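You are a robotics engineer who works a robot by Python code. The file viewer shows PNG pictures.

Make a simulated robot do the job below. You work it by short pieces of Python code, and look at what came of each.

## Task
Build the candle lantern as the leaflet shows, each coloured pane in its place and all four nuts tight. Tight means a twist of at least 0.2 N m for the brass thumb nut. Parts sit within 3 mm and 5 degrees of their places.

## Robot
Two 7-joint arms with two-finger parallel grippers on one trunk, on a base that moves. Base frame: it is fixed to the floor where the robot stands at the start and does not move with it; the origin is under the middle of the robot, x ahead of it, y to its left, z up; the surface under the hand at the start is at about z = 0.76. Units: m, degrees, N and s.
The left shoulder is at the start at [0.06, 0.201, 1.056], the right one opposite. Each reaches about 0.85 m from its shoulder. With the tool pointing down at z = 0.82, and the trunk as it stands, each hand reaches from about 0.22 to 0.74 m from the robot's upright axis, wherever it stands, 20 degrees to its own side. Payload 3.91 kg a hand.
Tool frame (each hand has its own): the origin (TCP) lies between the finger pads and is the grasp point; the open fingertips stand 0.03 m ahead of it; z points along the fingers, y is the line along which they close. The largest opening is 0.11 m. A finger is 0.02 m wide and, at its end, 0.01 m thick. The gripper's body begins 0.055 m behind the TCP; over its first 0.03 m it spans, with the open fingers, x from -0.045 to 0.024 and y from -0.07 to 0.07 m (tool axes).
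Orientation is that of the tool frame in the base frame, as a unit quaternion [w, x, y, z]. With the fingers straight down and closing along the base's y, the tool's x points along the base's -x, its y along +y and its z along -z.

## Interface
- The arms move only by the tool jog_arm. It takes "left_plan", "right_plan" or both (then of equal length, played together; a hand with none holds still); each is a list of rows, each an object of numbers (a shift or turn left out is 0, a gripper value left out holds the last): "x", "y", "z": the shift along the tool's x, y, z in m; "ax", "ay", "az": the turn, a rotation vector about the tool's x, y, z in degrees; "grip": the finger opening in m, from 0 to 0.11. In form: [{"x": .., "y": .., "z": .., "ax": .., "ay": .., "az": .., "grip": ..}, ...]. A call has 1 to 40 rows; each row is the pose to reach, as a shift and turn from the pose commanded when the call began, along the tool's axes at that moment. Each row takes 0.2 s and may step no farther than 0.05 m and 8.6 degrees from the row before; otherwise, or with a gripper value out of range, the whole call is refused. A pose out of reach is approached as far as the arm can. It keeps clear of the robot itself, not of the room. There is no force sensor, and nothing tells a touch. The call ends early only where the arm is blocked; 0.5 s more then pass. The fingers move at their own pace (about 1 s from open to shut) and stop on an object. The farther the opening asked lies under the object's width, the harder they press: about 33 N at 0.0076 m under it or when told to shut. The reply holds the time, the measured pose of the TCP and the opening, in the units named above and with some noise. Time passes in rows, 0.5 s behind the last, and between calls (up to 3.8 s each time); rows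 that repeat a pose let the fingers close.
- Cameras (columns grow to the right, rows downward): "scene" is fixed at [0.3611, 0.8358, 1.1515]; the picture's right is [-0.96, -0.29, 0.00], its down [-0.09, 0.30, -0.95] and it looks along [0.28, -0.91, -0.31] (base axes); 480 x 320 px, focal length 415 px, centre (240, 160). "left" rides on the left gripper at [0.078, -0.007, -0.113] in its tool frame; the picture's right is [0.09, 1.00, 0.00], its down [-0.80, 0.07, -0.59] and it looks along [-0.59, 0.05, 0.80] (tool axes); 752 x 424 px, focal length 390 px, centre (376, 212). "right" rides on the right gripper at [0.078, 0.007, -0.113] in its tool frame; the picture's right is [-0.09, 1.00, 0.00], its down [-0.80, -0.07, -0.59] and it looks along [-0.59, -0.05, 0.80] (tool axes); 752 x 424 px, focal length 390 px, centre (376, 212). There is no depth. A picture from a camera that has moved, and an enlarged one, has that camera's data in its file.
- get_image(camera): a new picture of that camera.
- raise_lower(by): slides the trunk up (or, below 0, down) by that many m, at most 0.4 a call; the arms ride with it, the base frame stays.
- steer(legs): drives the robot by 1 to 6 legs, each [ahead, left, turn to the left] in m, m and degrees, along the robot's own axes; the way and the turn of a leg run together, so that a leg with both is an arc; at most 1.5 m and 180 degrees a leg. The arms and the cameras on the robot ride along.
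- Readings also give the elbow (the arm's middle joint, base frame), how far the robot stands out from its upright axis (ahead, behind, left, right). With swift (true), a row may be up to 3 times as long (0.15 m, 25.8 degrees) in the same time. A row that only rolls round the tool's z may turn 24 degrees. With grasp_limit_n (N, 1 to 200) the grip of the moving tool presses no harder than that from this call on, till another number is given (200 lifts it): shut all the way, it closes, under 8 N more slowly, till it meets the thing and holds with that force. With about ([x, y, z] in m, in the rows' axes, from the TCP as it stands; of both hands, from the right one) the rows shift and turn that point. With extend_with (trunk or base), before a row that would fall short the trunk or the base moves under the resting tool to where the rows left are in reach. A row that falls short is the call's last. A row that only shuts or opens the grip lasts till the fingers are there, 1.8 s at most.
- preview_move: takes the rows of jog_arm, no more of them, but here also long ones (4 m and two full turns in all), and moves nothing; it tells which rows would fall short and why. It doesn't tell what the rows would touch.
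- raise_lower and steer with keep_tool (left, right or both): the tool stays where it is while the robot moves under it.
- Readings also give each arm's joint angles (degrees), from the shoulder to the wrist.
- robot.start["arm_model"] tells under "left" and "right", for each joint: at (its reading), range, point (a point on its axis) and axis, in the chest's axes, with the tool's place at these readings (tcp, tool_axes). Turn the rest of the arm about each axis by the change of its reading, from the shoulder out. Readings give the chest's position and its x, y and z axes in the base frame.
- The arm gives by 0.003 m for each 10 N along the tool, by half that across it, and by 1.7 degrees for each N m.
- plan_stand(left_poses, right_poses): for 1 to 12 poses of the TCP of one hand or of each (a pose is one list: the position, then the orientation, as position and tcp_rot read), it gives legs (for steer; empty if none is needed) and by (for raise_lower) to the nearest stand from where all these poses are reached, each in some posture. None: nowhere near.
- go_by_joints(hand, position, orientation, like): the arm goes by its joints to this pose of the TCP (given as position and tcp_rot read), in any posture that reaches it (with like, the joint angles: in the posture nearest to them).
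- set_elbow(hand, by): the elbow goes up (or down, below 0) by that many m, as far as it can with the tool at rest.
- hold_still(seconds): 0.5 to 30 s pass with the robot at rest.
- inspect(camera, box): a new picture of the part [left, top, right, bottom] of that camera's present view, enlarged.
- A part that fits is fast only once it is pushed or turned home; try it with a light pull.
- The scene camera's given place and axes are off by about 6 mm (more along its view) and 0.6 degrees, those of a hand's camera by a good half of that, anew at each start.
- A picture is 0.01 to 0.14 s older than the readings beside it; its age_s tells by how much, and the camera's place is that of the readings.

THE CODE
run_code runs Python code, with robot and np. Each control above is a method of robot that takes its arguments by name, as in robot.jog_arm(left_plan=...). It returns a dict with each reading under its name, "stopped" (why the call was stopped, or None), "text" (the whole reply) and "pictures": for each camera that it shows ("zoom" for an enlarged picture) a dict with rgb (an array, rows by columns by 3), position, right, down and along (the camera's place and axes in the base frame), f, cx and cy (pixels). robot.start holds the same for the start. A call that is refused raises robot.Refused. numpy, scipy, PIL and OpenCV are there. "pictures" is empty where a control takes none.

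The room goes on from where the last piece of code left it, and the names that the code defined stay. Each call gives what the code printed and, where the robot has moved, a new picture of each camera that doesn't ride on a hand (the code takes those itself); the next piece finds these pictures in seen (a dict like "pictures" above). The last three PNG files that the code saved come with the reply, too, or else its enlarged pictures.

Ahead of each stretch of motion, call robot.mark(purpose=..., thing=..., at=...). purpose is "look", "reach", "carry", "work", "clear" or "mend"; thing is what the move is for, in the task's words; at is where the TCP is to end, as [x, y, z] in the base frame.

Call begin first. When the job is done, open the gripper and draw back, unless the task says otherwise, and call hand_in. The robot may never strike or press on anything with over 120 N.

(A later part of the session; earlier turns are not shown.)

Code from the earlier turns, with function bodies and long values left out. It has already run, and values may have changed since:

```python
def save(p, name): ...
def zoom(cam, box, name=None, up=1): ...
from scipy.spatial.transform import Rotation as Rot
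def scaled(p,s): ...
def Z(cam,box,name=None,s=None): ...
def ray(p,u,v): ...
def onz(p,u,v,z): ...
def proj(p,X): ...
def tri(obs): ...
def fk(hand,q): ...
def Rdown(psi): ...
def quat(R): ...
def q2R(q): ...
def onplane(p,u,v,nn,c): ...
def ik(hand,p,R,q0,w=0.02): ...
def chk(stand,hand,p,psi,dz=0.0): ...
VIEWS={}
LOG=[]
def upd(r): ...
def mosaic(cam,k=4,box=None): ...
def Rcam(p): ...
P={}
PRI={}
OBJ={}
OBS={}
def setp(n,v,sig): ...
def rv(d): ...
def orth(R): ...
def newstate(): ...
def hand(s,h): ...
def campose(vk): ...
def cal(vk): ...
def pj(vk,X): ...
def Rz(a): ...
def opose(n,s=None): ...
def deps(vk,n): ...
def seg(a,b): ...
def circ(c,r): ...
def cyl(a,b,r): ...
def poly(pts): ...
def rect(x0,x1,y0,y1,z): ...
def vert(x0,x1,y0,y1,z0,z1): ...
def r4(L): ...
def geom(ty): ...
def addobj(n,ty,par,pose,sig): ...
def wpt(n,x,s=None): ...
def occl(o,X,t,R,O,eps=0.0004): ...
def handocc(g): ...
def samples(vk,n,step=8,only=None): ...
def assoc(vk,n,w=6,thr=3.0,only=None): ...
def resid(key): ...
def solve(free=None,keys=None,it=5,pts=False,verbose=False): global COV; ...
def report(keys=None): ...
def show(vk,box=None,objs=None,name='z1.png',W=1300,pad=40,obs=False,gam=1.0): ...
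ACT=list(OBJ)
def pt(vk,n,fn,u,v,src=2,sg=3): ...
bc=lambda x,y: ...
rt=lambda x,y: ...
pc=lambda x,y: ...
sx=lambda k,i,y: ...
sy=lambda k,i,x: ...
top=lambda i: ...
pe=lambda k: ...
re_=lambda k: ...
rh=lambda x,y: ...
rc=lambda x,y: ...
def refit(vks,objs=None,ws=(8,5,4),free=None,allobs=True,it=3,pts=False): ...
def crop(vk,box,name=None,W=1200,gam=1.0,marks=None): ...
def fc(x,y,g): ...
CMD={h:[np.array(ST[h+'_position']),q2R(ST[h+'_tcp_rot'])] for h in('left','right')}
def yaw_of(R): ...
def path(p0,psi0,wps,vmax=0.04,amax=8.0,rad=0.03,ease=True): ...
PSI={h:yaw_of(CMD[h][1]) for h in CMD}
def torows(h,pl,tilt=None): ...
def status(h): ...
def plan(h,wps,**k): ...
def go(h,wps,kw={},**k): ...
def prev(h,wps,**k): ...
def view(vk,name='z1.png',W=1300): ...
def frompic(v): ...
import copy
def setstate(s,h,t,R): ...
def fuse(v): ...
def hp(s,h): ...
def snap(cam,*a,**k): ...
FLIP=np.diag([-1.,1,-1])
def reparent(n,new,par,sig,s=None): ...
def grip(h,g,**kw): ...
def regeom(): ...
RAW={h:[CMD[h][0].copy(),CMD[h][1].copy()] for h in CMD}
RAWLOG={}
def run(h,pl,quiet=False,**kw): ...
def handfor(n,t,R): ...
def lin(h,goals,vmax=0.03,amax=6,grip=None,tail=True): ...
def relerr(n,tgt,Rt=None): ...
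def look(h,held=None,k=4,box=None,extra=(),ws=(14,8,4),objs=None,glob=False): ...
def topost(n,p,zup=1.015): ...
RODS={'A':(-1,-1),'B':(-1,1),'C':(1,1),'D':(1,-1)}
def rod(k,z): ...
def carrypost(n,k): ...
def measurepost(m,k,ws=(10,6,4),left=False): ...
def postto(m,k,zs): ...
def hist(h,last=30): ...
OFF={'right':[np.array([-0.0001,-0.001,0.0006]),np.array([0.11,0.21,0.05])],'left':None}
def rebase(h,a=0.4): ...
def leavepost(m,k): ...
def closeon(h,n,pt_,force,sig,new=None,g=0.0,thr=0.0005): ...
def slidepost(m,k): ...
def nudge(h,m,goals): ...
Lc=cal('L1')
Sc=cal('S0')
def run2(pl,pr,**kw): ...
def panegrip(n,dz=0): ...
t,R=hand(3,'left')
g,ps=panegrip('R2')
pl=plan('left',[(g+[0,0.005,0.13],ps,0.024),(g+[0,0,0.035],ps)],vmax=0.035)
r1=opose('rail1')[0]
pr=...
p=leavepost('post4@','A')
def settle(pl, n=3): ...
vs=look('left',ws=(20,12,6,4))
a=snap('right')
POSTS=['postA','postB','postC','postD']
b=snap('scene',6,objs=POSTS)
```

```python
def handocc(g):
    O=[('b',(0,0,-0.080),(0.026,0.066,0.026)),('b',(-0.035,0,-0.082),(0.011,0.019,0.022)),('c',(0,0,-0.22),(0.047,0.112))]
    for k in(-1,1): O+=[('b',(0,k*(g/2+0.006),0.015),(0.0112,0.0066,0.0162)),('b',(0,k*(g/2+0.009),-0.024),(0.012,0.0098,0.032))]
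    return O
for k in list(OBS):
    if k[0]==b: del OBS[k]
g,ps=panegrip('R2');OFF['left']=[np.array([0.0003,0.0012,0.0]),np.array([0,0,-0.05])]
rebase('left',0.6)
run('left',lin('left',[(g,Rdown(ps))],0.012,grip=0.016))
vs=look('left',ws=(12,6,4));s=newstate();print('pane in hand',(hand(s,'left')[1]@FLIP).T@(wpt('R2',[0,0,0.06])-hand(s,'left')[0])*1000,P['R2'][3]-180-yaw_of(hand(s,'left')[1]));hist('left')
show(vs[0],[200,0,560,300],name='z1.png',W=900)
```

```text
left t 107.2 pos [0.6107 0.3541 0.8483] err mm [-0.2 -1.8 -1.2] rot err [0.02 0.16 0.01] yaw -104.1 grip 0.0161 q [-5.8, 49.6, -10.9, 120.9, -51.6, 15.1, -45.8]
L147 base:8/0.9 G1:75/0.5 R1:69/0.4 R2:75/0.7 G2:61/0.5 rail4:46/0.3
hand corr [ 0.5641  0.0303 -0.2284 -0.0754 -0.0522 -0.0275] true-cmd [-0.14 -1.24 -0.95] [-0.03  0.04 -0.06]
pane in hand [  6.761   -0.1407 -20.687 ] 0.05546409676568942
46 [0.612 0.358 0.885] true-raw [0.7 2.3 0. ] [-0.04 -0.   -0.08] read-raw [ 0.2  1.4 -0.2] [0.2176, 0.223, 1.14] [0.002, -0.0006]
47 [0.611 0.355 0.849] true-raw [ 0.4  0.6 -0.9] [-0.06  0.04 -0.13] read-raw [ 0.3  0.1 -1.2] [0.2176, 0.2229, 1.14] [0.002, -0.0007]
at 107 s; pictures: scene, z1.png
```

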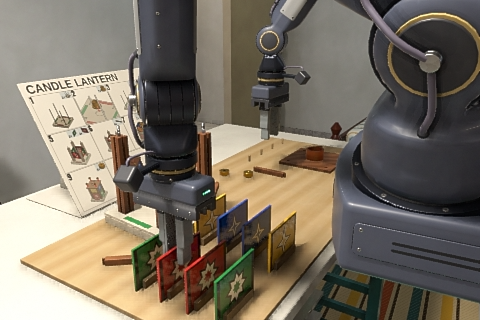

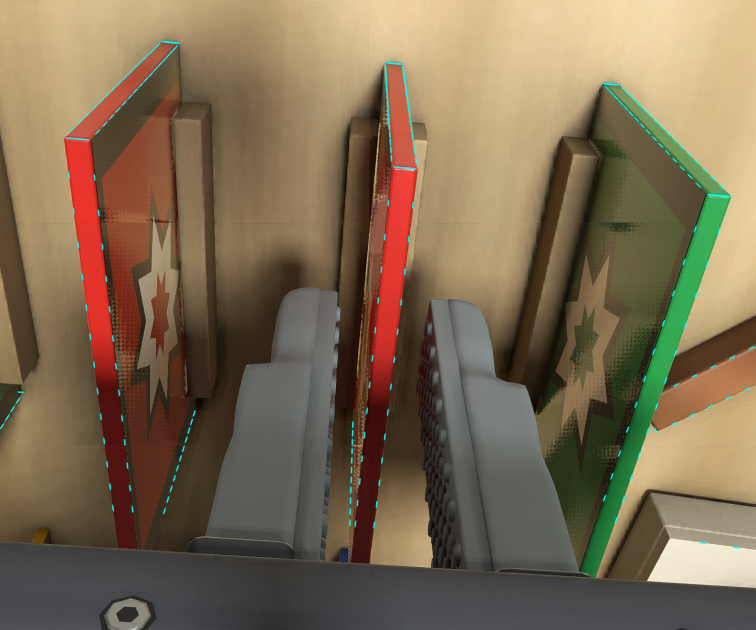

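```python
SIDES={'far':('D','C'),'near':('A','B'),'right':('A','D'),'left':('B','C')}
HP=0.158
def slot(side,z=None):
    a,b=SIDES[side];u=np.r_[np.array(RODS[b])-np.array(RODS[a]),0]/2
    h=HP if z is None else z+0.005
    g1=wpt('post'+a,u*0.009+[0,0,h]);g2=wpt('post'+b,-u*0.009+[0,0,h]);return g1,g2
def slotpose(m,side,z,ref=None):
    """world pose of the part's origin at height z over the base top"""
    g1,g2=slot(side,None if z>0.14 else max(z,0));c=(g1+g2)/2;c[2]=opose('base')[0][2]+z;d=g2-g1;yw=np.degrees(np.arctan2(d[1],d[0]))
    cur=ref if ref is not None else (lambda R:np.degrees(np.arctan2(R[1,0],R[0,0])))(opose(m,newstate())[1])
    yw=cur+(yw-cur+90)%180-90;return c,Rz(yw)
def sloterr(m,side):
    g1,g2=slot(side);u=(g2-g1)*[1,1,0];u/=np.linalg.norm(u);nn=np.array([-u[1],u[0],0]);t,R=opose(m,newstate())
    k=np.sign(R[:,0]@u);e1=t-k*R[:,0]*0.046;e2=t+k*R[:,0]*0.046;zb=opose('base')[0][2]
    out=np.array([(e1-g1)@nn,(e2-g2)@nn,(t-(g1+g2)/2)@u,e1[2]-zb,e2[2]-zb])*1000
    print(m,side,'across %.2f %.2f along %.2f height %.1f %.1f'%tuple(out),'lean %.2f'%np.degrees(R[:,2]@nn));return out
def lookp(h,m,extra=(),ws=(14,8,4),posts=True):
    vs=[snap(h,4)]
    for cam in extra: vs.append(snap('scene',6,objs=[m]+POSTS) if extra=='all' else snap('scene',6,objs=[m],pad=10))
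    s=newstate();fr=[hp(s,h),m]
    for i,w in enumerate(ws):
        keys=[(vk,n) for vk in vs for n in VIEWS[vk]['objs'] if assoc(vk,n,w)]
        last=i>=len(ws)-2 and posts
        old=[k for k in OBS if k not in keys and (k[1]==m or (last and k[1] in POSTS))]
        solve(free=fr+(POSTS if last else []),keys=keys+old,it=3)
    report(keys);print('true-cmd',np.round((hand(s,h)[0]-CMD[h][0])*1e3,2),np.round(Rot.from_matrix(hand(s,h)[1]@CMD[h][1].T).as_rotvec(degrees=True),2),m,P[m]*[1e3,1e3,1e3,1,1,1]);return vs
for n in POSTS: PRI[n][1][2]=0.00015
def carrypane(n,side,psi):
    closeon('left',n,[0,0,0.06],20,[0.001,0.0004,0.001,0.5,0.5,1]);m=n+'@';p=CMD['left'][0]
    t,R=handfor(m,*slotpose(m,side,0.157,ref=psi+P[m][3]));ps=psi+(yaw_of(R)-psi+180)%360-180
    robot.mark(purpose='carry',thing={'R':'red','G':'green','B':'blue','Y':'yellow'}[n[0]]+' pane',at=list(t-[0,0,0.157 if n[0] in 'RG' else 0.076]))
    hi=t[2]+0.033
    pl=plan('left',[(p+[0,0,0.10],PSI['left']),(np.r_[p[:2]*0.8+t[:2]*0.2,hi],PSI['left']*0.6+ps*0.4),(np.r_[t[:2],hi],ps),(t+[0,0,0.012],ps)],rad=0.02,vmax=0.035)
    pl+=[(t+[0,0,dz],ps,None,R@Rdown(ps).T) for dz in(0.008,0.005,0.003,0.0015,0.0006,0)]
    run('left',pl)
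    vs=lookp('left',m,['scene'],ws=(24,12,6,4));sloterr(m,side);hist('left',1);return vs
vs=carrypane('R2','far',-109.25)
for n in POSTS: print(n,P[n]*[1e3,1e3,1e3,1,1,1])
show(vs[0],[0,0,752,300],name='z1.png',gam=0.7);show(vs[1],None,['R2@'],name='z2.png',W=1000,pad=100)
```

```text
left t 108.2 pos [0.6102 0.3538 0.8481] err mm [-0.5 -1.2 -1. ] rot err [ 0.18  0.12 -0.05] yaw -104.1 grip 0.0029 q [-5.8, 49.7, -10.8, 120.8, -51.5, 15.3, -45.9]
left t 113.4 pos [0.7857 0.1433 1.0273] err mm [-0.6  0.  -1.2] rot err [0.15 0.07 0.16] yaw -109.0 grip 0.0028 q [-16.7, 58.6, 11.7, 62.0, -30.1, 71.4, -63.7]
L149 base:187/0.1 Y1:7/0.3 B1:34/0.2 B2:41/0.3 Y2:40/0.2 rail3:22/0.4 cupF:57/0.8 candleF:45/0.7 postD:11/0.8 postC:37/0.6 postB:15/0.2 postA:94/0.5 R2@:48/0.6
S149 base:36/0.5 postD:26/0.3 postC:35/0.3 R2@:69/0.3
true-cmd [-0.68 -0.08 -0.36] [0.17 0.1  0.16] R2@ [   6.9667    0.0319  -80.6096 -179.9243   -0.0183    0.0615]
R2@ far across 0.67 0.98 along -0.30 height 156.5 156.9 lean -0.24
49 [0.786 0.143 1.028] true-raw [-0.6  0.7 -0.7] [0.15 0.12 0.08] read-raw [-0.5  0.8 -1.5] [0.2165, 0.2219, 1.1417] [0.0023, -0.0012]
postA [-54.7798 -55.1976  -4.948   -0.1139  -0.1316   0.1266]
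postB [-54.7121  55.2005  -4.9856  -0.0185   0.1153   0.0607]
postC [55.0065 54.9483 -4.9231  0.1062 -0.0591  0.0531]
postD [ 55.2234 -55.2771  -4.981   -1.1354   0.017    0.0168]
at 113 s; pictures: scene, z1.png, z2.png
```

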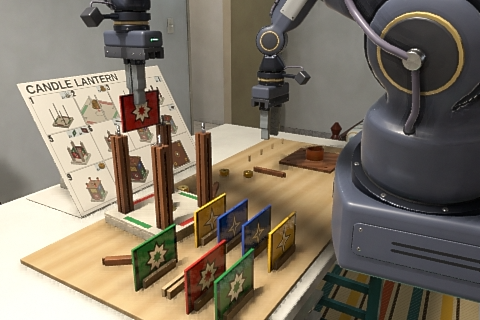

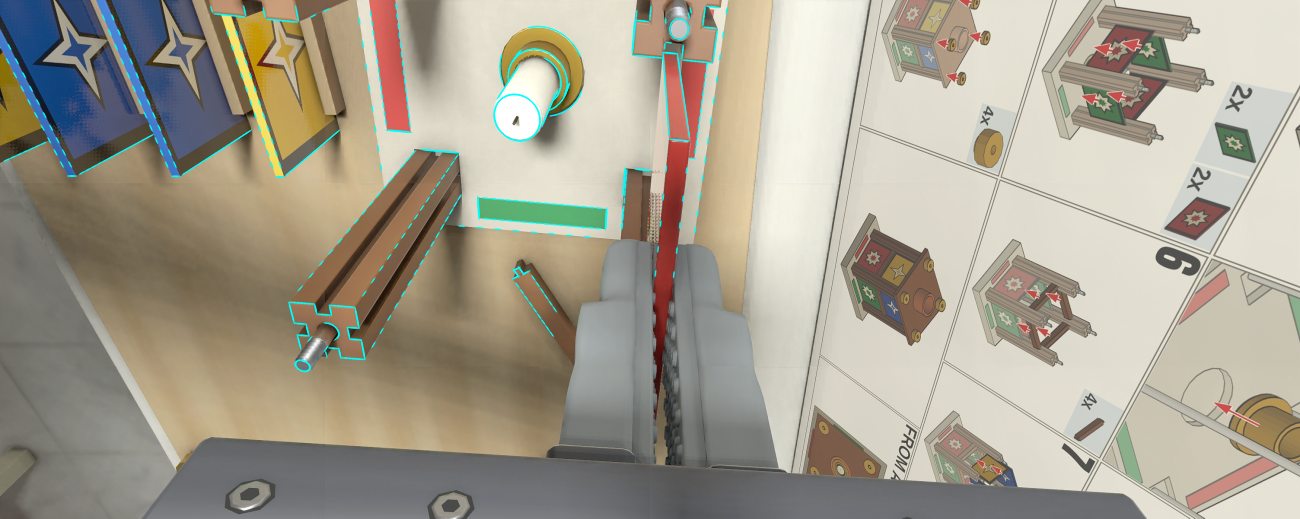

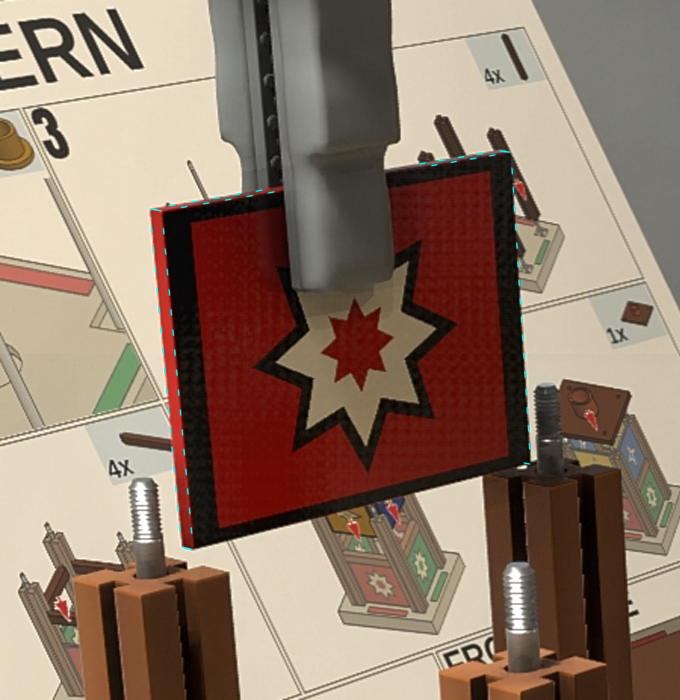

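```python
OFF['left']=[np.array([0.0,0.0007,-0.0006]),np.array([0.05,0.07,0.0])]
def partto(h,m,side,zs,a=1.0,rot=True):
    rebase(h,a);gs=[]
    for z,v in zs:
        c,R=slotpose(m,side,z)
        if not rot: R=opose(m,newstate())[1]
        gs.append((*handfor(m,c,R),v))
    run(h,lin(h,gs))
def enter(h,m,side,tol=0.5):
    partto(h,m,side,[(0.1542,0.0012)],0.8)
    vs=lookp(h,m,ws=(10,6,4));e=sloterr(m,side);hist(h,1)
    if max(abs(e[0]),abs(e[1]))<tol+0.15 and abs(e[2])<0.9:
        partto(h,m,side,[(0.1535,0.002),(0.149,0.0018)],1,rot=False)
        vs=lookp(h,m,['scene'],ws=(10,6,4));e=sloterr(m,side);hist(h,1);show(vs[1],None,[m],name='z2.png',W=800,pad=60)
    show(vs[0],[320,0,460,100],name='z1.png',gam=0.7,W=700);return vs,e
vs,e=enter('left','R2@','far')
```

```text
left t 114.4 pos [0.7865 0.1427 1.0241] err mm [ 0.2 -0.9 -1.5] rot err [-0.    0.09  0.35] yaw -108.8 grip 0.0028 q [-16.2, 58.6, 11.8, 62.3, -30.0, 70.7, -63.9]
L150 base:187/0.2 Y1:5/0.3 B1:31/0.3 B2:41/0.3 Y2:39/0.1 rail3:22/0.4 cupF:57/0.8 candleF:44/0.6 postD:11/0.5 postC:33/0.6 postB:20/0.3 postA:94/0.6 R2@:46/0.8
true-cmd [0.67 0.93 0.14] [-0.16  0.12  0.23] R2@ [   6.9398    0.0226  -80.5849 -179.9366   -0.0205    0.0697]
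R2@ far across -0.45 -0.09 along 0.85 height 154.5 154.2 lean -0.06
50 [0.787 0.145 1.026] true-raw [ 0.2  1.6 -0.5] [-0.04  0.23  0.29] read-raw [-0.3 -0.2 -2.2] [0.2165, 0.2219, 1.1417] [0.0024, -0.0011]
left t 115.5 pos [0.7858 0.1423 1.0231] err mm [-0.6 -1.5  2.8] rot err [-0.54  0.17 -0.04] yaw -109.0 grip 0.0028 q [-15.9, 58.8, 12.0, 62.5, -29.8, 70.1, -64.0]
L151 base:185/0.2 Y1:4/0.4 B1:28/0.2 B2:41/0.3 Y2:39/0.2 rail3:23/0.4 cupF:61/0.8 candleF:47/0.7 postD:12/0.7 postC:34/0.8 postB:15/0.2 postA:94/0.7 R2@:45/0.7
S151 base:36/0.4 postD:23/0.3 postC:34/0.3 postB:8/0.1 R2@:68/0.4
true-cmd [-0.18 -0.35  3.1 ] [-0.63  0.13 -0.02] R2@ [   6.9921   -0.0177  -80.5945 -179.9613   -0.0603    0.0272]
R2@ far across -0.17 0.11 along -1.33 height 152.9 151.5 lean -0.02
51 [0.786 0.143 1.023] true-raw [0.  1.3 2.6] [-0.67  0.36  0.27] read-raw [-0.5  0.2  2.2] [0.216, 0.2221, 1.1418] [0.0019, -0.001]
at 116 s; pictures: scene, z2.png, z1.png
```

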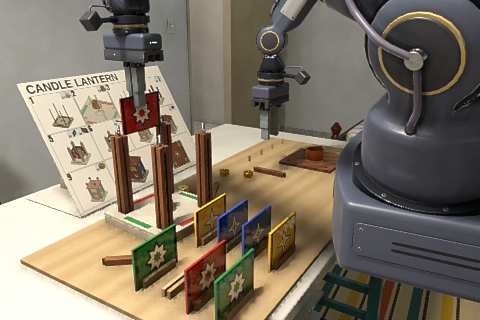

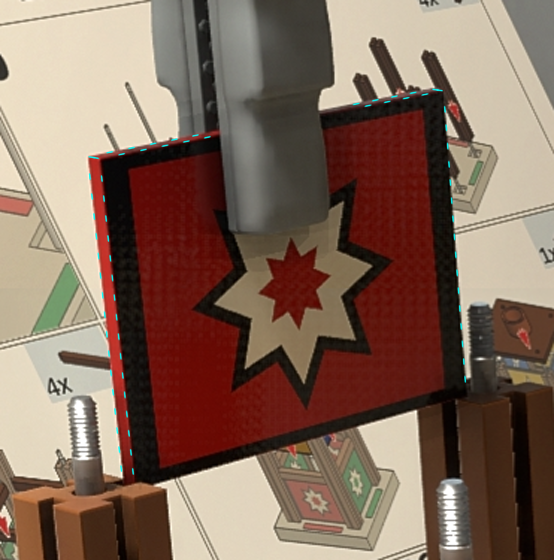

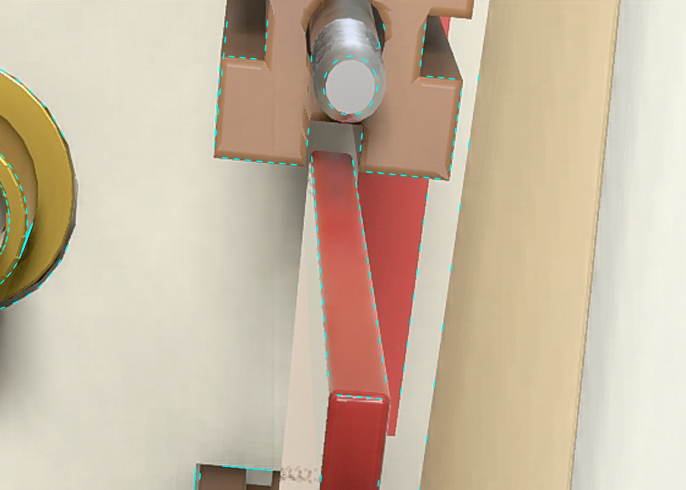

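```python
u=pj(vs[1],slot('far')[0])[0]/6
q=crop(vs[1],[u[0]-12,u[1]-10,u[0]+12,u[1]+8],'z1.png',W=1000,gam=0.55)
show(vs[1],[u[0]-12,u[1]-10,u[0]+12,u[1]+8],['postD','R2@'],'z2.png',W=1000,gam=0.55)
report([k for k in OBS if k[1]=='postD']);print(P['postD']*[1e3,1e3,1e3,1,1,1],COV['postD'])
show('R144',[0,170,150,290],['postD'],'z3.png',W=1000,gam=0.7);print(P['sh_post'],P['sh_pane'])
```

```text
S133 postD:11/0.1
S135 postD:16/0.2
R140 postD:83/0.7
R141 postD:83/0.8
R142 postD:83/0.8
R143 postD:83/0.7
R144 postD:87/0.9
L149 postD:11/0.4
S149 postD:26/0.2
L150 postD:11/0.5
L151 postD:12/0.7
S151 postD:23/0.3
[ 55.1578 -55.3117  -4.9626  -1.0635   0.0088   0.0357] [0.0001 0.0001 0.     0.0971 0.0283 0.034 ]
[0.011  0.0025 0.004  0.0035 0.158 ] [0.0467 0.0019 0.0696]
at 116 s; pictures: z1.png, z2.png, z3.png
```

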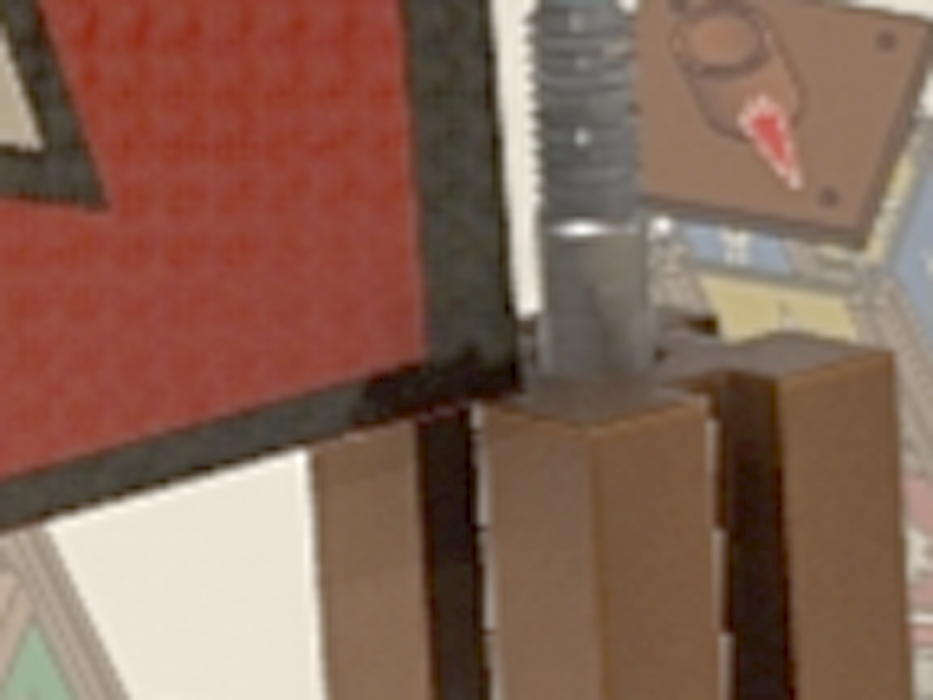

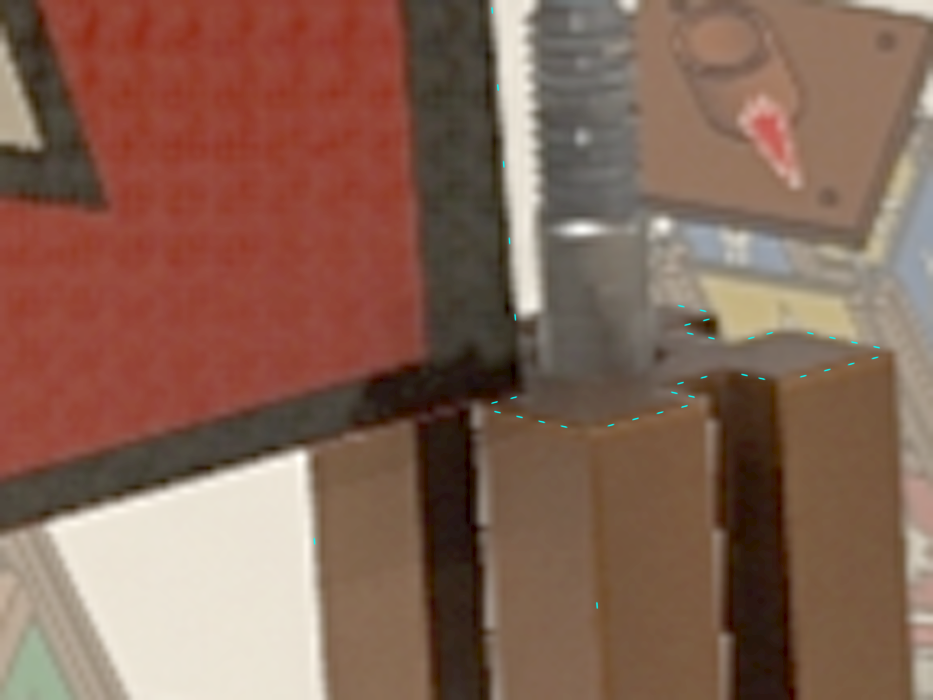

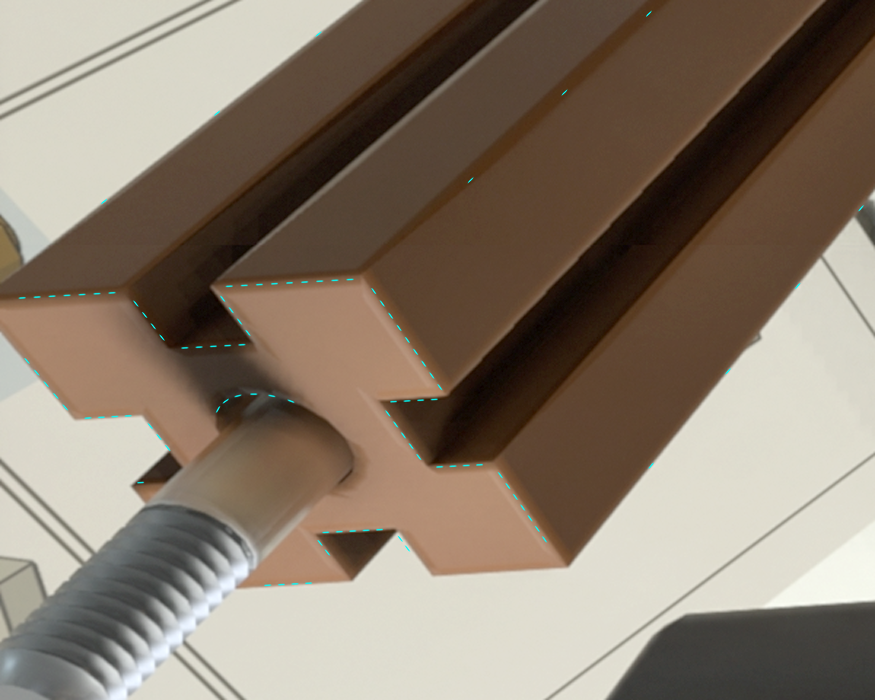

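```python
P['sh_pane'][:]=[0.0468,0.0019,0.0697]
def shift(h,ds,v=0.002):
    p,R=CMD[h];run(h,lin(h,[(p+np.array(d),R,v) for d in ds]))
Rb=opose('base')[1]
shift('left',[Rb@[0,0.0003,0.003],Rb@[0,0.0008,0.003],Rb@[0,0.0008,0.002]])
vs=lookp('left','R2@',['scene'],ws=(10,6,4));e=sloterr('R2@','far');hist('left',1);show(vs[1],None,['R2@'],name='z2.png',W=800,pad=60)
```

```text
left t 116.6 pos [0.7857 0.1422 1.0234] err mm [-1.  -2.3  1.1] rot err [-0.16  0.02 -0.04] yaw -109.0 grip 0.0028 q [-16.1, 58.8, 11.9, 62.5, -29.9, 70.3, -63.9]
L152 base:187/0.2 Y1:4/0.3 B1:29/0.2 B2:41/0.3 Y2:39/0.2 rail3:23/0.4 cupF:61/0.8 candleF:45/0.7 postD:11/0.4 postC:35/0.6 postB:15/0.3 postA:94/0.7 R2@:45/0.5
S152 base:36/0.5 postD:24/0.6 postC:32/0.4 postB:9/0.1 R2@:68/0.3
true-cmd [-0.59 -1.22  1.44] [-0.29  0.03 -0.01] R2@ [   7.102     0.0623  -80.6673 -179.8863   -0.0332   -0.0031]
R2@ far across -0.20 0.21 along -1.10 height 152.8 152.0 lean -0.00
52 [0.786 0.143 1.024] true-raw [-0.4  0.4  0.9] [-0.33  0.26  0.28] read-raw [-0.8 -0.7  0.5] [0.2162, 0.2219, 1.1417] [0.0021, -0.0011]
at 117 s; pictures: scene, z2.png
```

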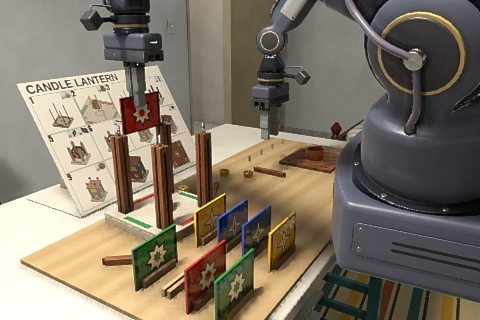

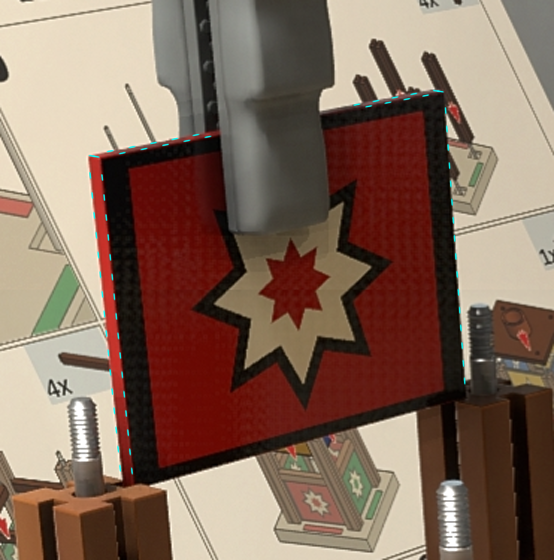

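```python
robot.mark(purpose='mend',thing='red pane',at=list(CMD['left'][0]+[0,0,0.003]))
shift('left',[Rb@[0,0,0.0028]]*2)
vs=lookp('left','R2@',ws=(10,6,4));e=sloterr('R2@','far');hist('left',1);show(vs[0],[320,0,460,100],name='z1.png',gam=0.7,W=700)
```

```text
left t 117.2 pos [0.7852 0.1434 1.0253] err mm [-1.5 -1.1  0.2] rot err [ 0.07 -0.09 -0.04] yaw -109.0 grip 0.0028 q [-16.4, 58.6, 11.7, 62.4, -30.1, 70.7, -63.8]
L153 base:186/0.2 Y1:5/0.3 B1:31/0.2 B2:41/0.3 Y2:39/0.2 rail3:22/0.5 cupF:59/0.8 candleF:43/0.6 postD:11/0.5 postC:36/0.4 postB:18/0.3 postA:94/0.6 R2@:45/0.6
true-cmd [-0.56 -0.78  0.07] [ 0.08 -0.01 -0.02] R2@ [   7.0938    0.0528  -80.6586 -179.8963   -0.0336   -0.0069]
R2@ far across 0.06 0.45 along -0.15 height 153.9 153.6 lean -0.09
53 [0.786 0.144 1.025] true-raw [-0.4  0.9 -0.5] [0.04 0.22 0.28] read-raw [-1.3  0.5 -0.4] [0.2165, 0.2218, 1.1416] [0.0023, -0.0012]
at 117 s; pictures: scene, z1.png
```

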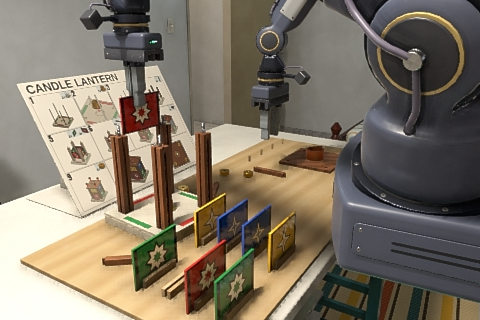

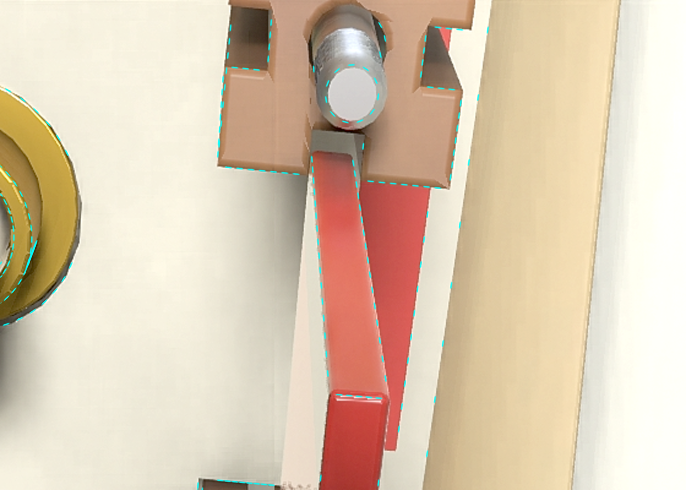

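```python
robot.mark(purpose='carry',thing='red pane',at=list(CMD['left'][0]-[0,0,0.154]))
shift('left',[Rb@[0.0002,0.0002,-0.001],Rb@[0.0002,0.0002,-0.003]])
vs=lookp('left','R2@',ws=(10,6,4));e=sloterr('R2@','far');hist('left',1);show(vs[0],[320,0,460,100],name='z1.png',gam=0.7,W=700)
```

```text
left t 118.3 pos [0.7852 0.1436 1.0215] err mm [-1.8 -1.1 -0.6] rot err [ 0.07 -0.09 -0.04] yaw -109.0 grip 0.0028 q [-16.2, 58.9, 11.7, 62.6, -30.1, 70.2, -63.8]
L154 base:188/0.2 Y1:4/0.4 B1:28/0.2 B2:41/0.3 Y2:39/0.2 rail3:22/0.3 cupF:61/0.8 candleF:43/0.5 postD:10/0.4 postC:40/0.5 postB:21/0.4 postA:94/0.7 R2@:45/0.7
true-cmd [-0.52 -0.49 -0.44] [ 0.03 -0.02 -0.01] R2@ [   7.0803    0.0432  -80.6514 -179.9046   -0.0344   -0.0043]
R2@ far across -0.13 0.27 along 0.29 height 150.5 150.1 lean -0.06
54 [0.786 0.144 1.022] true-raw [-0.3  1.2 -1. ] [-0.01  0.2   0.28] read-raw [-1.6  0.6 -1.2] [0.2165, 0.2219, 1.1417] [0.0023, -0.0012]
at 118 s; pictures: scene, z1.png
```

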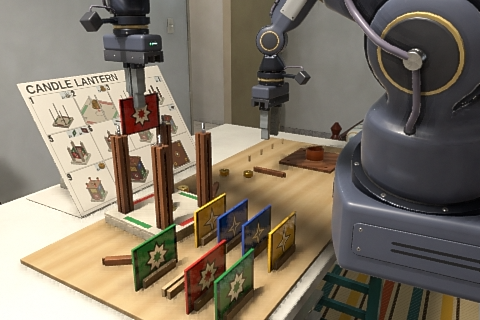

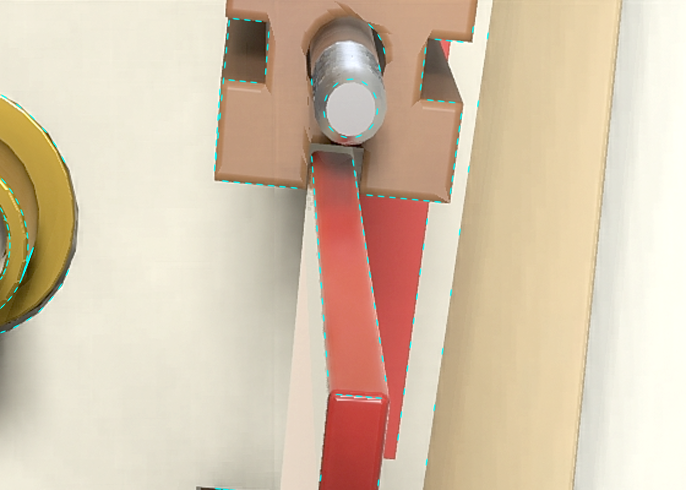

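```python
def slide(h,m,side,zend):
    partto(h,m,side,[(0.14,0.007),(zend+0.014,0.016),(zend+0.003,0.006),(zend-0.0006,0.002)],0.5)
    vs=lookp(h,m,ws=(12,6,4),posts=False);e=sloterr(m,side);hist(h,1);return vs,e
vs,e=slide('left','R2@','far',0.0);show(vs[0],[0,0,752,300],name='z1.png',gam=0.7,W=1000)
```

```text
left t 121.4 pos [0.7858 0.1442 0.8704] err mm [-0.2  0.7 -0.4] rot err [ 0.07 -0.06 -0.19] yaw -109.2 grip 0.0028 q [-12.9, 72.8, 7.9, 63.9, -33.9, 54.2, -61.9]
L155 base:124/0.4 Y2:21/0.4 cupF:72/1.0 candleF:46/2.4 postC:41/1.7 postB:10/1.6 postA:13/0.8
true-cmd [-0.41  1.28  0.8 ] [-0.11 -0.29 -0.09] R2@ [   7.0803    0.0432  -80.6514 -179.9046   -0.0344   -0.0043]
R2@ far across 0.57 0.67 along 0.92 height 0.2 0.2 lean 0.31
55 [0.786 0.145 0.872] true-raw [-0.9  2.3  0. ] [-0.09 -0.15  0.05] read-raw [-0.7  1.6 -1.2] [0.2165, 0.2218, 1.1417] [0.0024, -0.0012]
at 121 s; pictures: scene, z1.png
```

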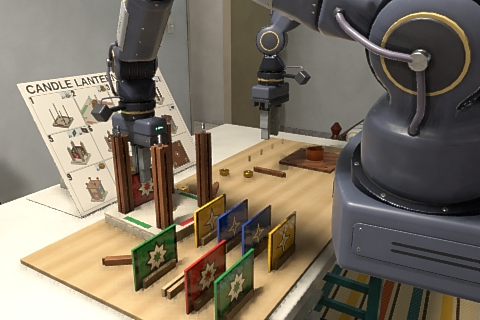

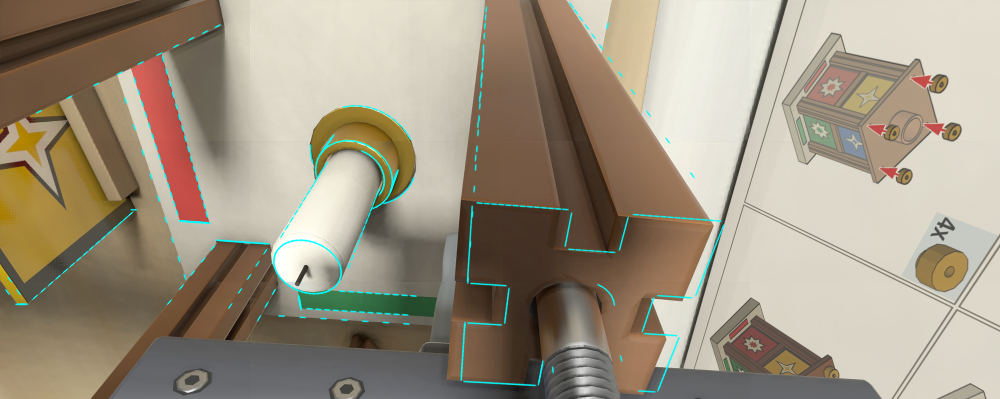

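```python
COL={'R':'red pane','G':'green pane','B':'blue pane','Y':'yellow pane','r':'rail'}
def leavepart(h,m,side,z,g=0.02):
    p=CMD[h][0].copy();robot.mark(purpose='clear',thing=COL[m[0]],at=[*p[:2],1.01])
    grip(h,g,quiet=True)
    a,b=SIDES[side];c=(np.array(RODS[a])+np.array(RODS[b]))*0.0275;n=m[:-1]+'F'
    addobj(n,OBJ[m]['type'],'base',[*c,z,90 if side in('far','near') else 0,0,0],[0.0008,0.0008,0.002,0.5,0.5,0.5]);ACT.remove(m);ACT.append(n)
    for k in list(OBS):
        if k[1] in('post'+a,'post'+b): del OBS[k]
    return p
def topane(n,p,off=-0.008,zup=1.015):
    ps=P[n][3]-180;g=wpt(n,[0,0,P['sh_pane'][2]])+Rz(ps)@[off,0,0.012]
    robot.mark(purpose='reach',thing=COL[n[0]],at=list(g))
    wps=[([*p[:2],zup],PSI['left']),([*g[:2],zup-0.005],ps),(g+[0,0,0.012],ps)]
    pl=plan('left',wps,rad=0.025,vmax=0.04)+[(g+[0,0,dz],ps,None) for dz in(0.006,0.002,0)]
    run('left',pl)
    vs=look('left',ws=(30,16,8,4));s=newstate();print('pane in hand',(hand(s,'left')[1]@FLIP).T@(wpt(n,[0,0,0.06])-hand(s,'left')[0])*1000,(P[n][3]-yaw_of(hand(s,'left')[1])+90)%180-90);hist('left',1)
    show(vs[0],[0,0,752,300],name='z1.png',W=900);return vs
p=leavepart('left','R2@','far',0)
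vs=topane('G2',p)
```

```text
left t 126.3 pos [0.6594 0.3443 0.8485] err mm [ 1.9  0.2 -1.1] rot err [-0.09 -0.07 -0.15] yaw -104.2 grip 0.0199 q [-1.2, 51.3, -4.8, 111.1, -45.4, 23.2, -54.3]
L157 base:2/1.0 G1:34/0.9 R1:75/0.5 G2:75/0.8 rail4:40/0.4
hand corr [ 0.2591  0.1468  0.1334 -0.0483  0.0312 -0.0288] true-cmd [ 1.54  0.65 -0.59] [-0.09 -0.11 -0.22]
pane in hand [  9.0048  -1.3328 -21.113 ] 0.21963452746632584
57 [0.659 0.345 0.849] true-raw [ 0.5  1.3 -1. ] [-0.07  0.03 -0.08] read-raw [ 0.8  0.8 -1.5] [0.2162, 0.2224, 1.1417] [0.0021, -0.0007]
at 126 s; pictures: scene, z1.png
```

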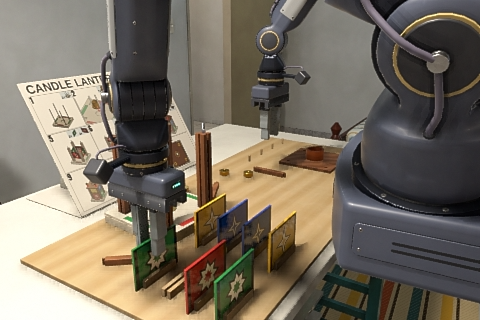

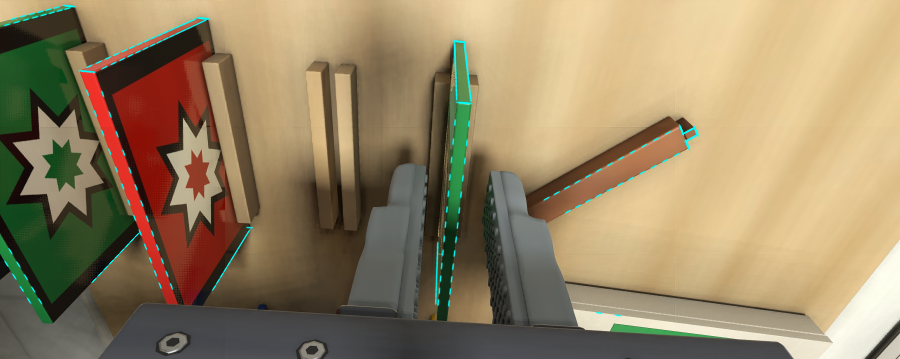

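```python
OFF['left']=[np.array([-0.0001,0.0012,-0.0007]),np.array([0.0,0.1,0.1])]
vs=carrypane('G2','right',-19.25)
def basecheck():
    b=snap('scene',6,[90,110,230,250],name='Sb%d'%len(LOG));keep=P['base'].copy()
    for w in(8,4): assoc(b,'base',w);solve(free=['base'],keys=[(b,'base')])
    d=P['base']-keep;print('base shift',d[:4]*[1e3,1e3,1e3,1]);report([(b,'base')]);P['base']=keep;del OBS[(b,'base')];return b,d
b,d=basecheck()
for n in POSTS: print(n,P[n]*[1e3,1e3,1e3,1,1,1])
show(vs[0],[0,0,752,300],name='z1.png',gam=0.7);show(b,[90,110,230,250],['base','R2F']+POSTS,name='z2.png',W=1200)
```

```text
left t 127.9 pos [0.657  0.3453 0.8496] err mm [-0.7  0.3  0.5] rot err [ 0.14  0.14 -0.11] yaw -104.3 grip 0.0031 q [-1.1, 51.1, -4.8, 111.4, -45.4, 23.4, -54.4]
left t 132.6 pos [0.7057 0.1055 1.0283] err mm [-0.1 -0.7 -0.6] rot err [-0.05 -0.01  0.08] yaw -19.7 grip 0.0031 q [-33.3, 53.0, -5.1, 76.4, -15.1, 61.5, 27.5]
L159 base:152/0.3 nutA:55/0.9 nutB:54/1.3 nutD:57/1.1 rail1:17/0.4 rail3:46/0.6 rail4:5/0.4 cupF:57/0.6 candleF:54/1.0 postD:11/0.3 postC:88/0.2 postB:70/0.3 postA:40/0.3 R2F:22/0.3 G2@:46/0.3
S159 base:34/0.6 postD:28/0.3 postA:34/0.4 G2@:66/0.5
true-cmd [-0.79 -0.67 -0.4 ] [-0.08 -0.02 -0.08] G2@ [   9.1707   -0.1938  -81.9882 -180.1486   -0.0718   -0.1105]
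G2@ right across -0.57 -1.52 along -0.04 height 155.6 155.8 lean 0.10
59 [0.705 0.106 1.029] true-raw [-0.3  0.7 -1.2] [-0.11  0.05 -0.05] read-raw [ 0.4  0.6 -1.4] [0.2162, 0.2217, 1.1417] [0.0021, -0.0014]
base shift [0.0115 0.0083 0.0688 0.0461]
Sb59 base:190/0.3
postA [-55.2144 -55.8351  -4.9735  -0.1438  -0.3464   0.2818]
postB [-54.5419  55.1223  -4.8936   0.2284   0.0855   0.002 ]
postC [54.9574 54.9965 -5.0021 -1.0897  0.0885 -0.031 ]
postD [ 54.968  -55.5725  -5.0248  -0.3348  -0.1257  -0.0372]
at 133 s; pictures: scene, z1.png, z2.png
```

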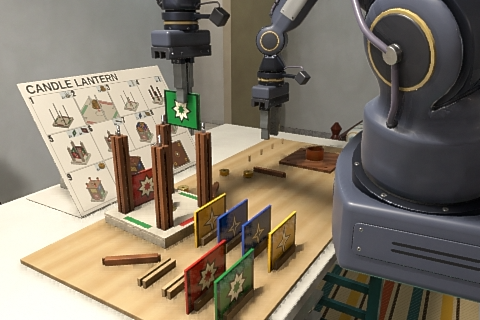

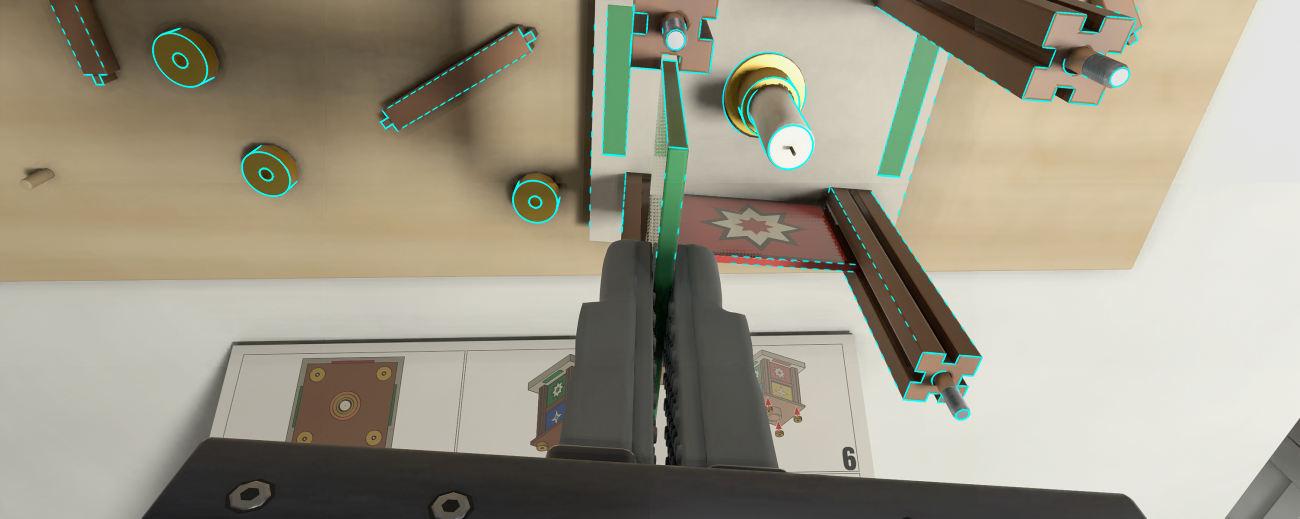

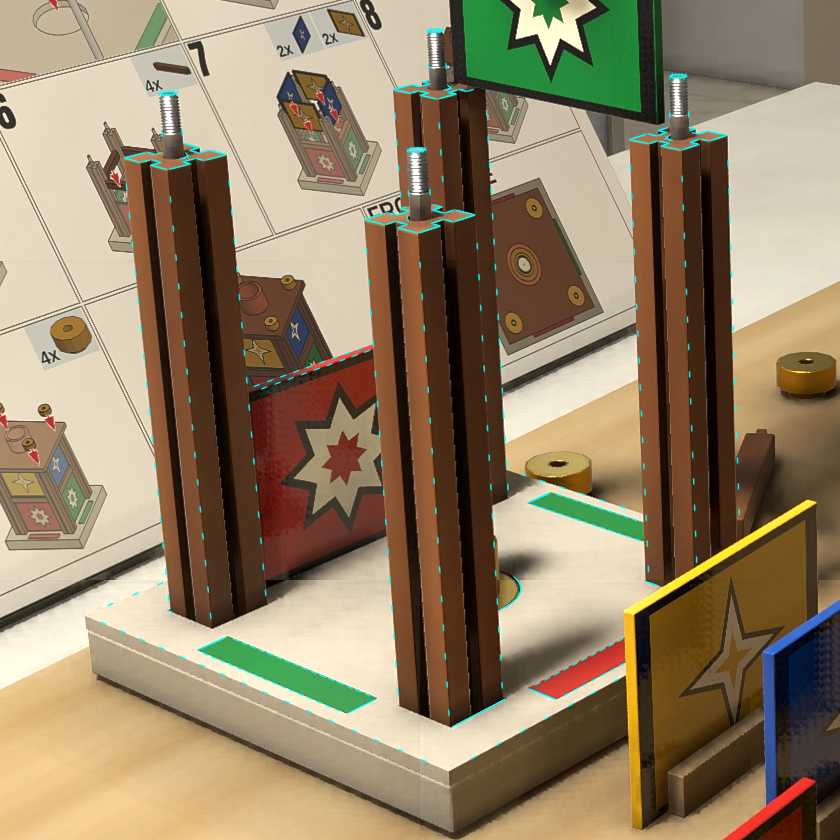

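```python
def opose(n,s=None):
    o=OBJ[n];p=P[n];R=rv([p[4],p[5],0])@Rz(p[3]);t=p[:3].copy()
    if 'piv' in o: t=t+o['piv']-R@o['piv']
    par=o['par']
    if par=='board': t[2]+=P['zb'][0]
    elif par in('left','right'):
        th,Rh=hand(s,par);Rh=Rh@FLIP;t=th+Rh@t;R=Rh@R
    elif par is not None:
        tb,Rb=opose(par,s);t=tb+Rb@t;R=Rb@R
    return t,R
for n in POSTS:
    p=P[n];R=rv([p[4],p[5],0]);OBJ[n]['piv']=np.array([0,0,0.079]);P[n][:2]+=(R@OBJ[n]['piv'])[:2]
    PRI[n][1][:]=[0.00015,0.00015,0.0001,1.0,0.1,0.1]
def tops():
    t,R=opose('base')
    print('post tops',{n[-1]:np.round(np.r_[(R.T@(wpt(n,[0,0,HP])-t))[:2]*1e3-np.array(RODS[n[-1]])*55,P[n][3]],2).tolist() for n in POSTS})
for n in POSTS+['R2F']: assoc(b,n,4)
solve(free=POSTS+['G2@','R2F',hp(newstate(),'left')],keys=[k for k in OBS if k[1] in POSTS or k[0] in vs or k[0]==b],it=4);tops();print(P['R2F']);e=sloterr('G2@','right')
partto('left','G2@','right',[(0.1542,0.001)],0.6)
vs=lookp('left','G2@',ws=(10,6,4));e=sloterr('G2@','right');hist('left',1);tops();show(vs[0],[320,0,460,100],name='z1.png',gam=0.7,W=700)
```

```text
post tops {'A': [0.54, 0.11, -0.17], 'B': [0.44, -0.11, 0.22], 'C': [-0.12, -0.21, -1.18], 'D': [-0.1, -0.12, 0.78]}
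[ 0.055  -0.      0.0001 90.1881  0.0411 -0.0043]
G2@ right across -0.56 -1.44 along -0.06 height 155.6 155.8 lean 0.10
left t 133.4 pos [0.7046 0.1057 1.026 ] err mm [-0.8 -0.5 -1. ] rot err [-0.08  0.03  0.08] yaw -19.2 grip 0.0031 q [-33.4, 53.2, -5.2, 76.4, -15.0, 61.5, 27.9]
L160 base:154/0.3 nutA:55/0.8 nutB:55/1.2 nutD:58/1.0 rail1:15/0.2 rail3:46/0.6 rail4:3/0.3 cupF:56/0.5 candleF:54/1.0 postD:8/0.2 postC:89/0.1 postB:72/0.2 postA:41/0.3 R2F:22/0.2 G2@:46/0.3
true-cmd [-0.46 -0.48  0.29] [-0.07 -0.06 -0.05] G2@ [   9.1726   -0.1543  -81.9832 -180.0967   -0.0648   -0.1217]
G2@ right across -0.63 -0.65 along -0.17 height 154.5 154.6 lean 0.04
60 [0.705 0.106 1.027] true-raw [-0.7  0.4 -0.7] [-0.14  0.   -0.04] read-raw [-1.1  0.4 -2. ] [0.2162, 0.2217, 1.1417] [0.0021, -0.0014]
post tops {'A': [0.54, 0.09, -0.18], 'B': [0.44, -0.12, 0.24], 'C': [-0.12, -0.22, -1.23], 'D': [-0.09, -0.12, 0.85]}
at 133 s; pictures: scene, z1.png
```

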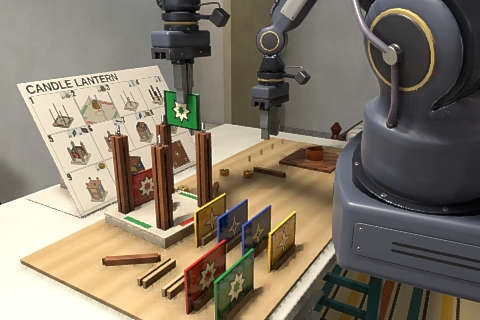

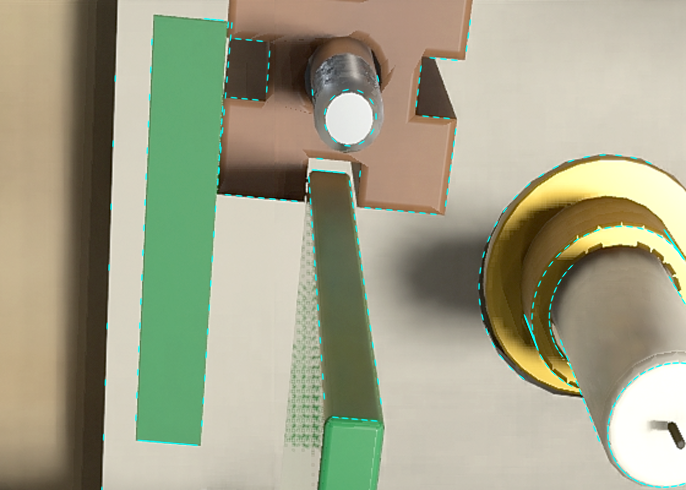

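```python
def sideaxes(side):
    g1,g2=slot(side);u=(g2-g1)*[1,1,0];u/=np.linalg.norm(u);return u,np.array([-u[1],u[0],0])
def dip(h,m,side,e,gain=0.8,depth=1.6,yaw=True):
    u,nn=sideaxes(side);d=-(nn*(e[0]+e[1])/2+u*e[2])*gain/1000;hgt=(e[3]+e[4])/2-153
    p,R=CMD[h];R2=Rz(-np.degrees((e[1]-e[0])/92)*gain*yaw)@R
    run(h,lin(h,[(p+d+[0,0,-max(hgt-1.0,0)/1000],R2,0.003),(p+d+[0,0,-max(hgt-0.6,0)/1000],R2,0.003),(p+d+[0,0,-(hgt+depth)/1000],R2,0.0015)],tail=False))
    vs=lookp(h,m,ws=(10,6,4));e=sloterr(m,side);hist(h,1);show(vs[0],[320,0,460,100],name='z1.png',gam=0.7,W=600);return vs,e
vs,e=dip('left','G2@','right',e)
```

```text
left t 134.7 pos [0.7056 0.107  1.0234] err mm [-0.1  0.3 -0.5] rot err [-0.1  -0.08  0.07] yaw -19.2 grip 0.0031 q [-33.2, 53.3, -5.3, 76.7, -15.0, 61.0, 27.8]
L161 base:157/0.3 nutA:56/0.9 nutB:56/1.2 nutD:58/1.0 rail1:15/0.2 rail3:46/0.6 rail4:1/0.5 cupF:57/0.6 candleF:51/0.9 postD:7/0.4 postC:88/0.1 postB:73/0.2 postA:36/0.3 R2F:22/0.1 G2@:43/0.3
true-cmd [-0.34  0.25  0.19] [-0.07 -0.06 -0.07] G2@ [   9.1654   -0.1446  -81.9565 -180.0672   -0.0716   -0.1259]
G2@ right across 0.60 0.60 along -0.17 height 151.3 151.4 lean 0.05
61 [0.705 0.107 1.024] true-raw [-0.6  1.1 -0.8] [-0.14  0.   -0.06] read-raw [-0.4  1.2 -1.5] [0.2162, 0.2217, 1.1417] [0.0021, -0.0013]
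at 135 s; pictures: scene, z1.png
```

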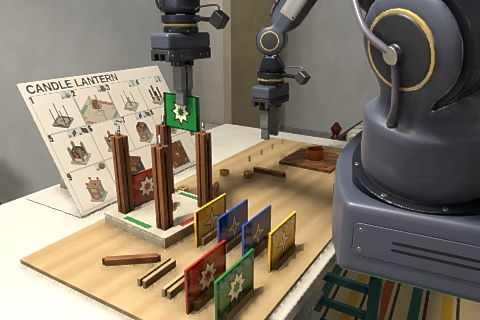

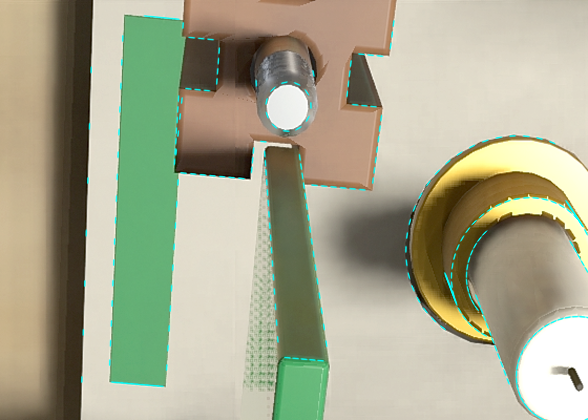

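```python
vs,e=slide('left','G2@','right',0.0);show(vs[0],[0,0,752,300],name='z2.png',gam=0.7,W=800)
if max(e[3],e[4])<1.0:
    p=leavepart('left','G2@','right',0);vs=topane('G1',p)
```

```text
left t 137.7 pos [0.7066 0.1052 0.872 ] err mm [ 1.3 -0.8 -0.2] rot err [-0.11 -0.1   0.04] yaw -19.2 grip 0.0031 q [-29.2, 69.4, -7.1, 77.7, -16.6, 43.2, 28.9]
L162 base:108/0.6 nutA:72/1.0 nutD:80/1.4 rail3:54/1.4 candleF:29/2.2 postC:8/0.8 postB:26/1.1 postA:67/1.3
true-cmd [0.04 0.13 0.5 ] [-0.07 -0.06 -0.07] G2@ [   9.1657   -0.1448  -81.9581 -180.0674   -0.0717   -0.1258]
G2@ right across -0.17 -0.12 along 0.02 height -0.1 -0.0 lean 0.05
62 [0.705 0.106 0.873] true-raw [-0.5  1.1 -0.2] [-0.14 -0.   -0.05] read-raw [ 0.8  0.2 -0.9] [0.2162, 0.2217, 1.1418] [0.002, -0.0013]
left t 143.9 pos [0.5181 0.3785 0.8494] err mm [ 0.2 -0.8 -0.2] rot err [0.11 0.23 0.24] yaw -103.8 grip 0.0201 q [-31.9, 59.5, -42.0, 138.7, -63.9, -17.1, -25.8]
L164 base:12/0.5 G1:75/0.5 R1:59/0.3 rail4:27/0.4
hand corr [ 0.4094 -0.2221 -0.3415 -0.1404 -0.0754 -0.0113] true-cmd [0.17 0.23 0.2 ] [-0.06  0.16  0.19]
pane in hand [  8.2392  -0.0791 -21.9188] -0.18974411319362616
64 [0.518 0.38  0.85 ] true-raw [-0.4  1.1 -0.7] [-0.13  0.21  0.21] read-raw [-0.4  0.1 -1.1] [0.2155, 0.2227, 1.139] [0.0018, -0.0009]
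at 144 s; pictures: scene, z2.png, z1.png
```

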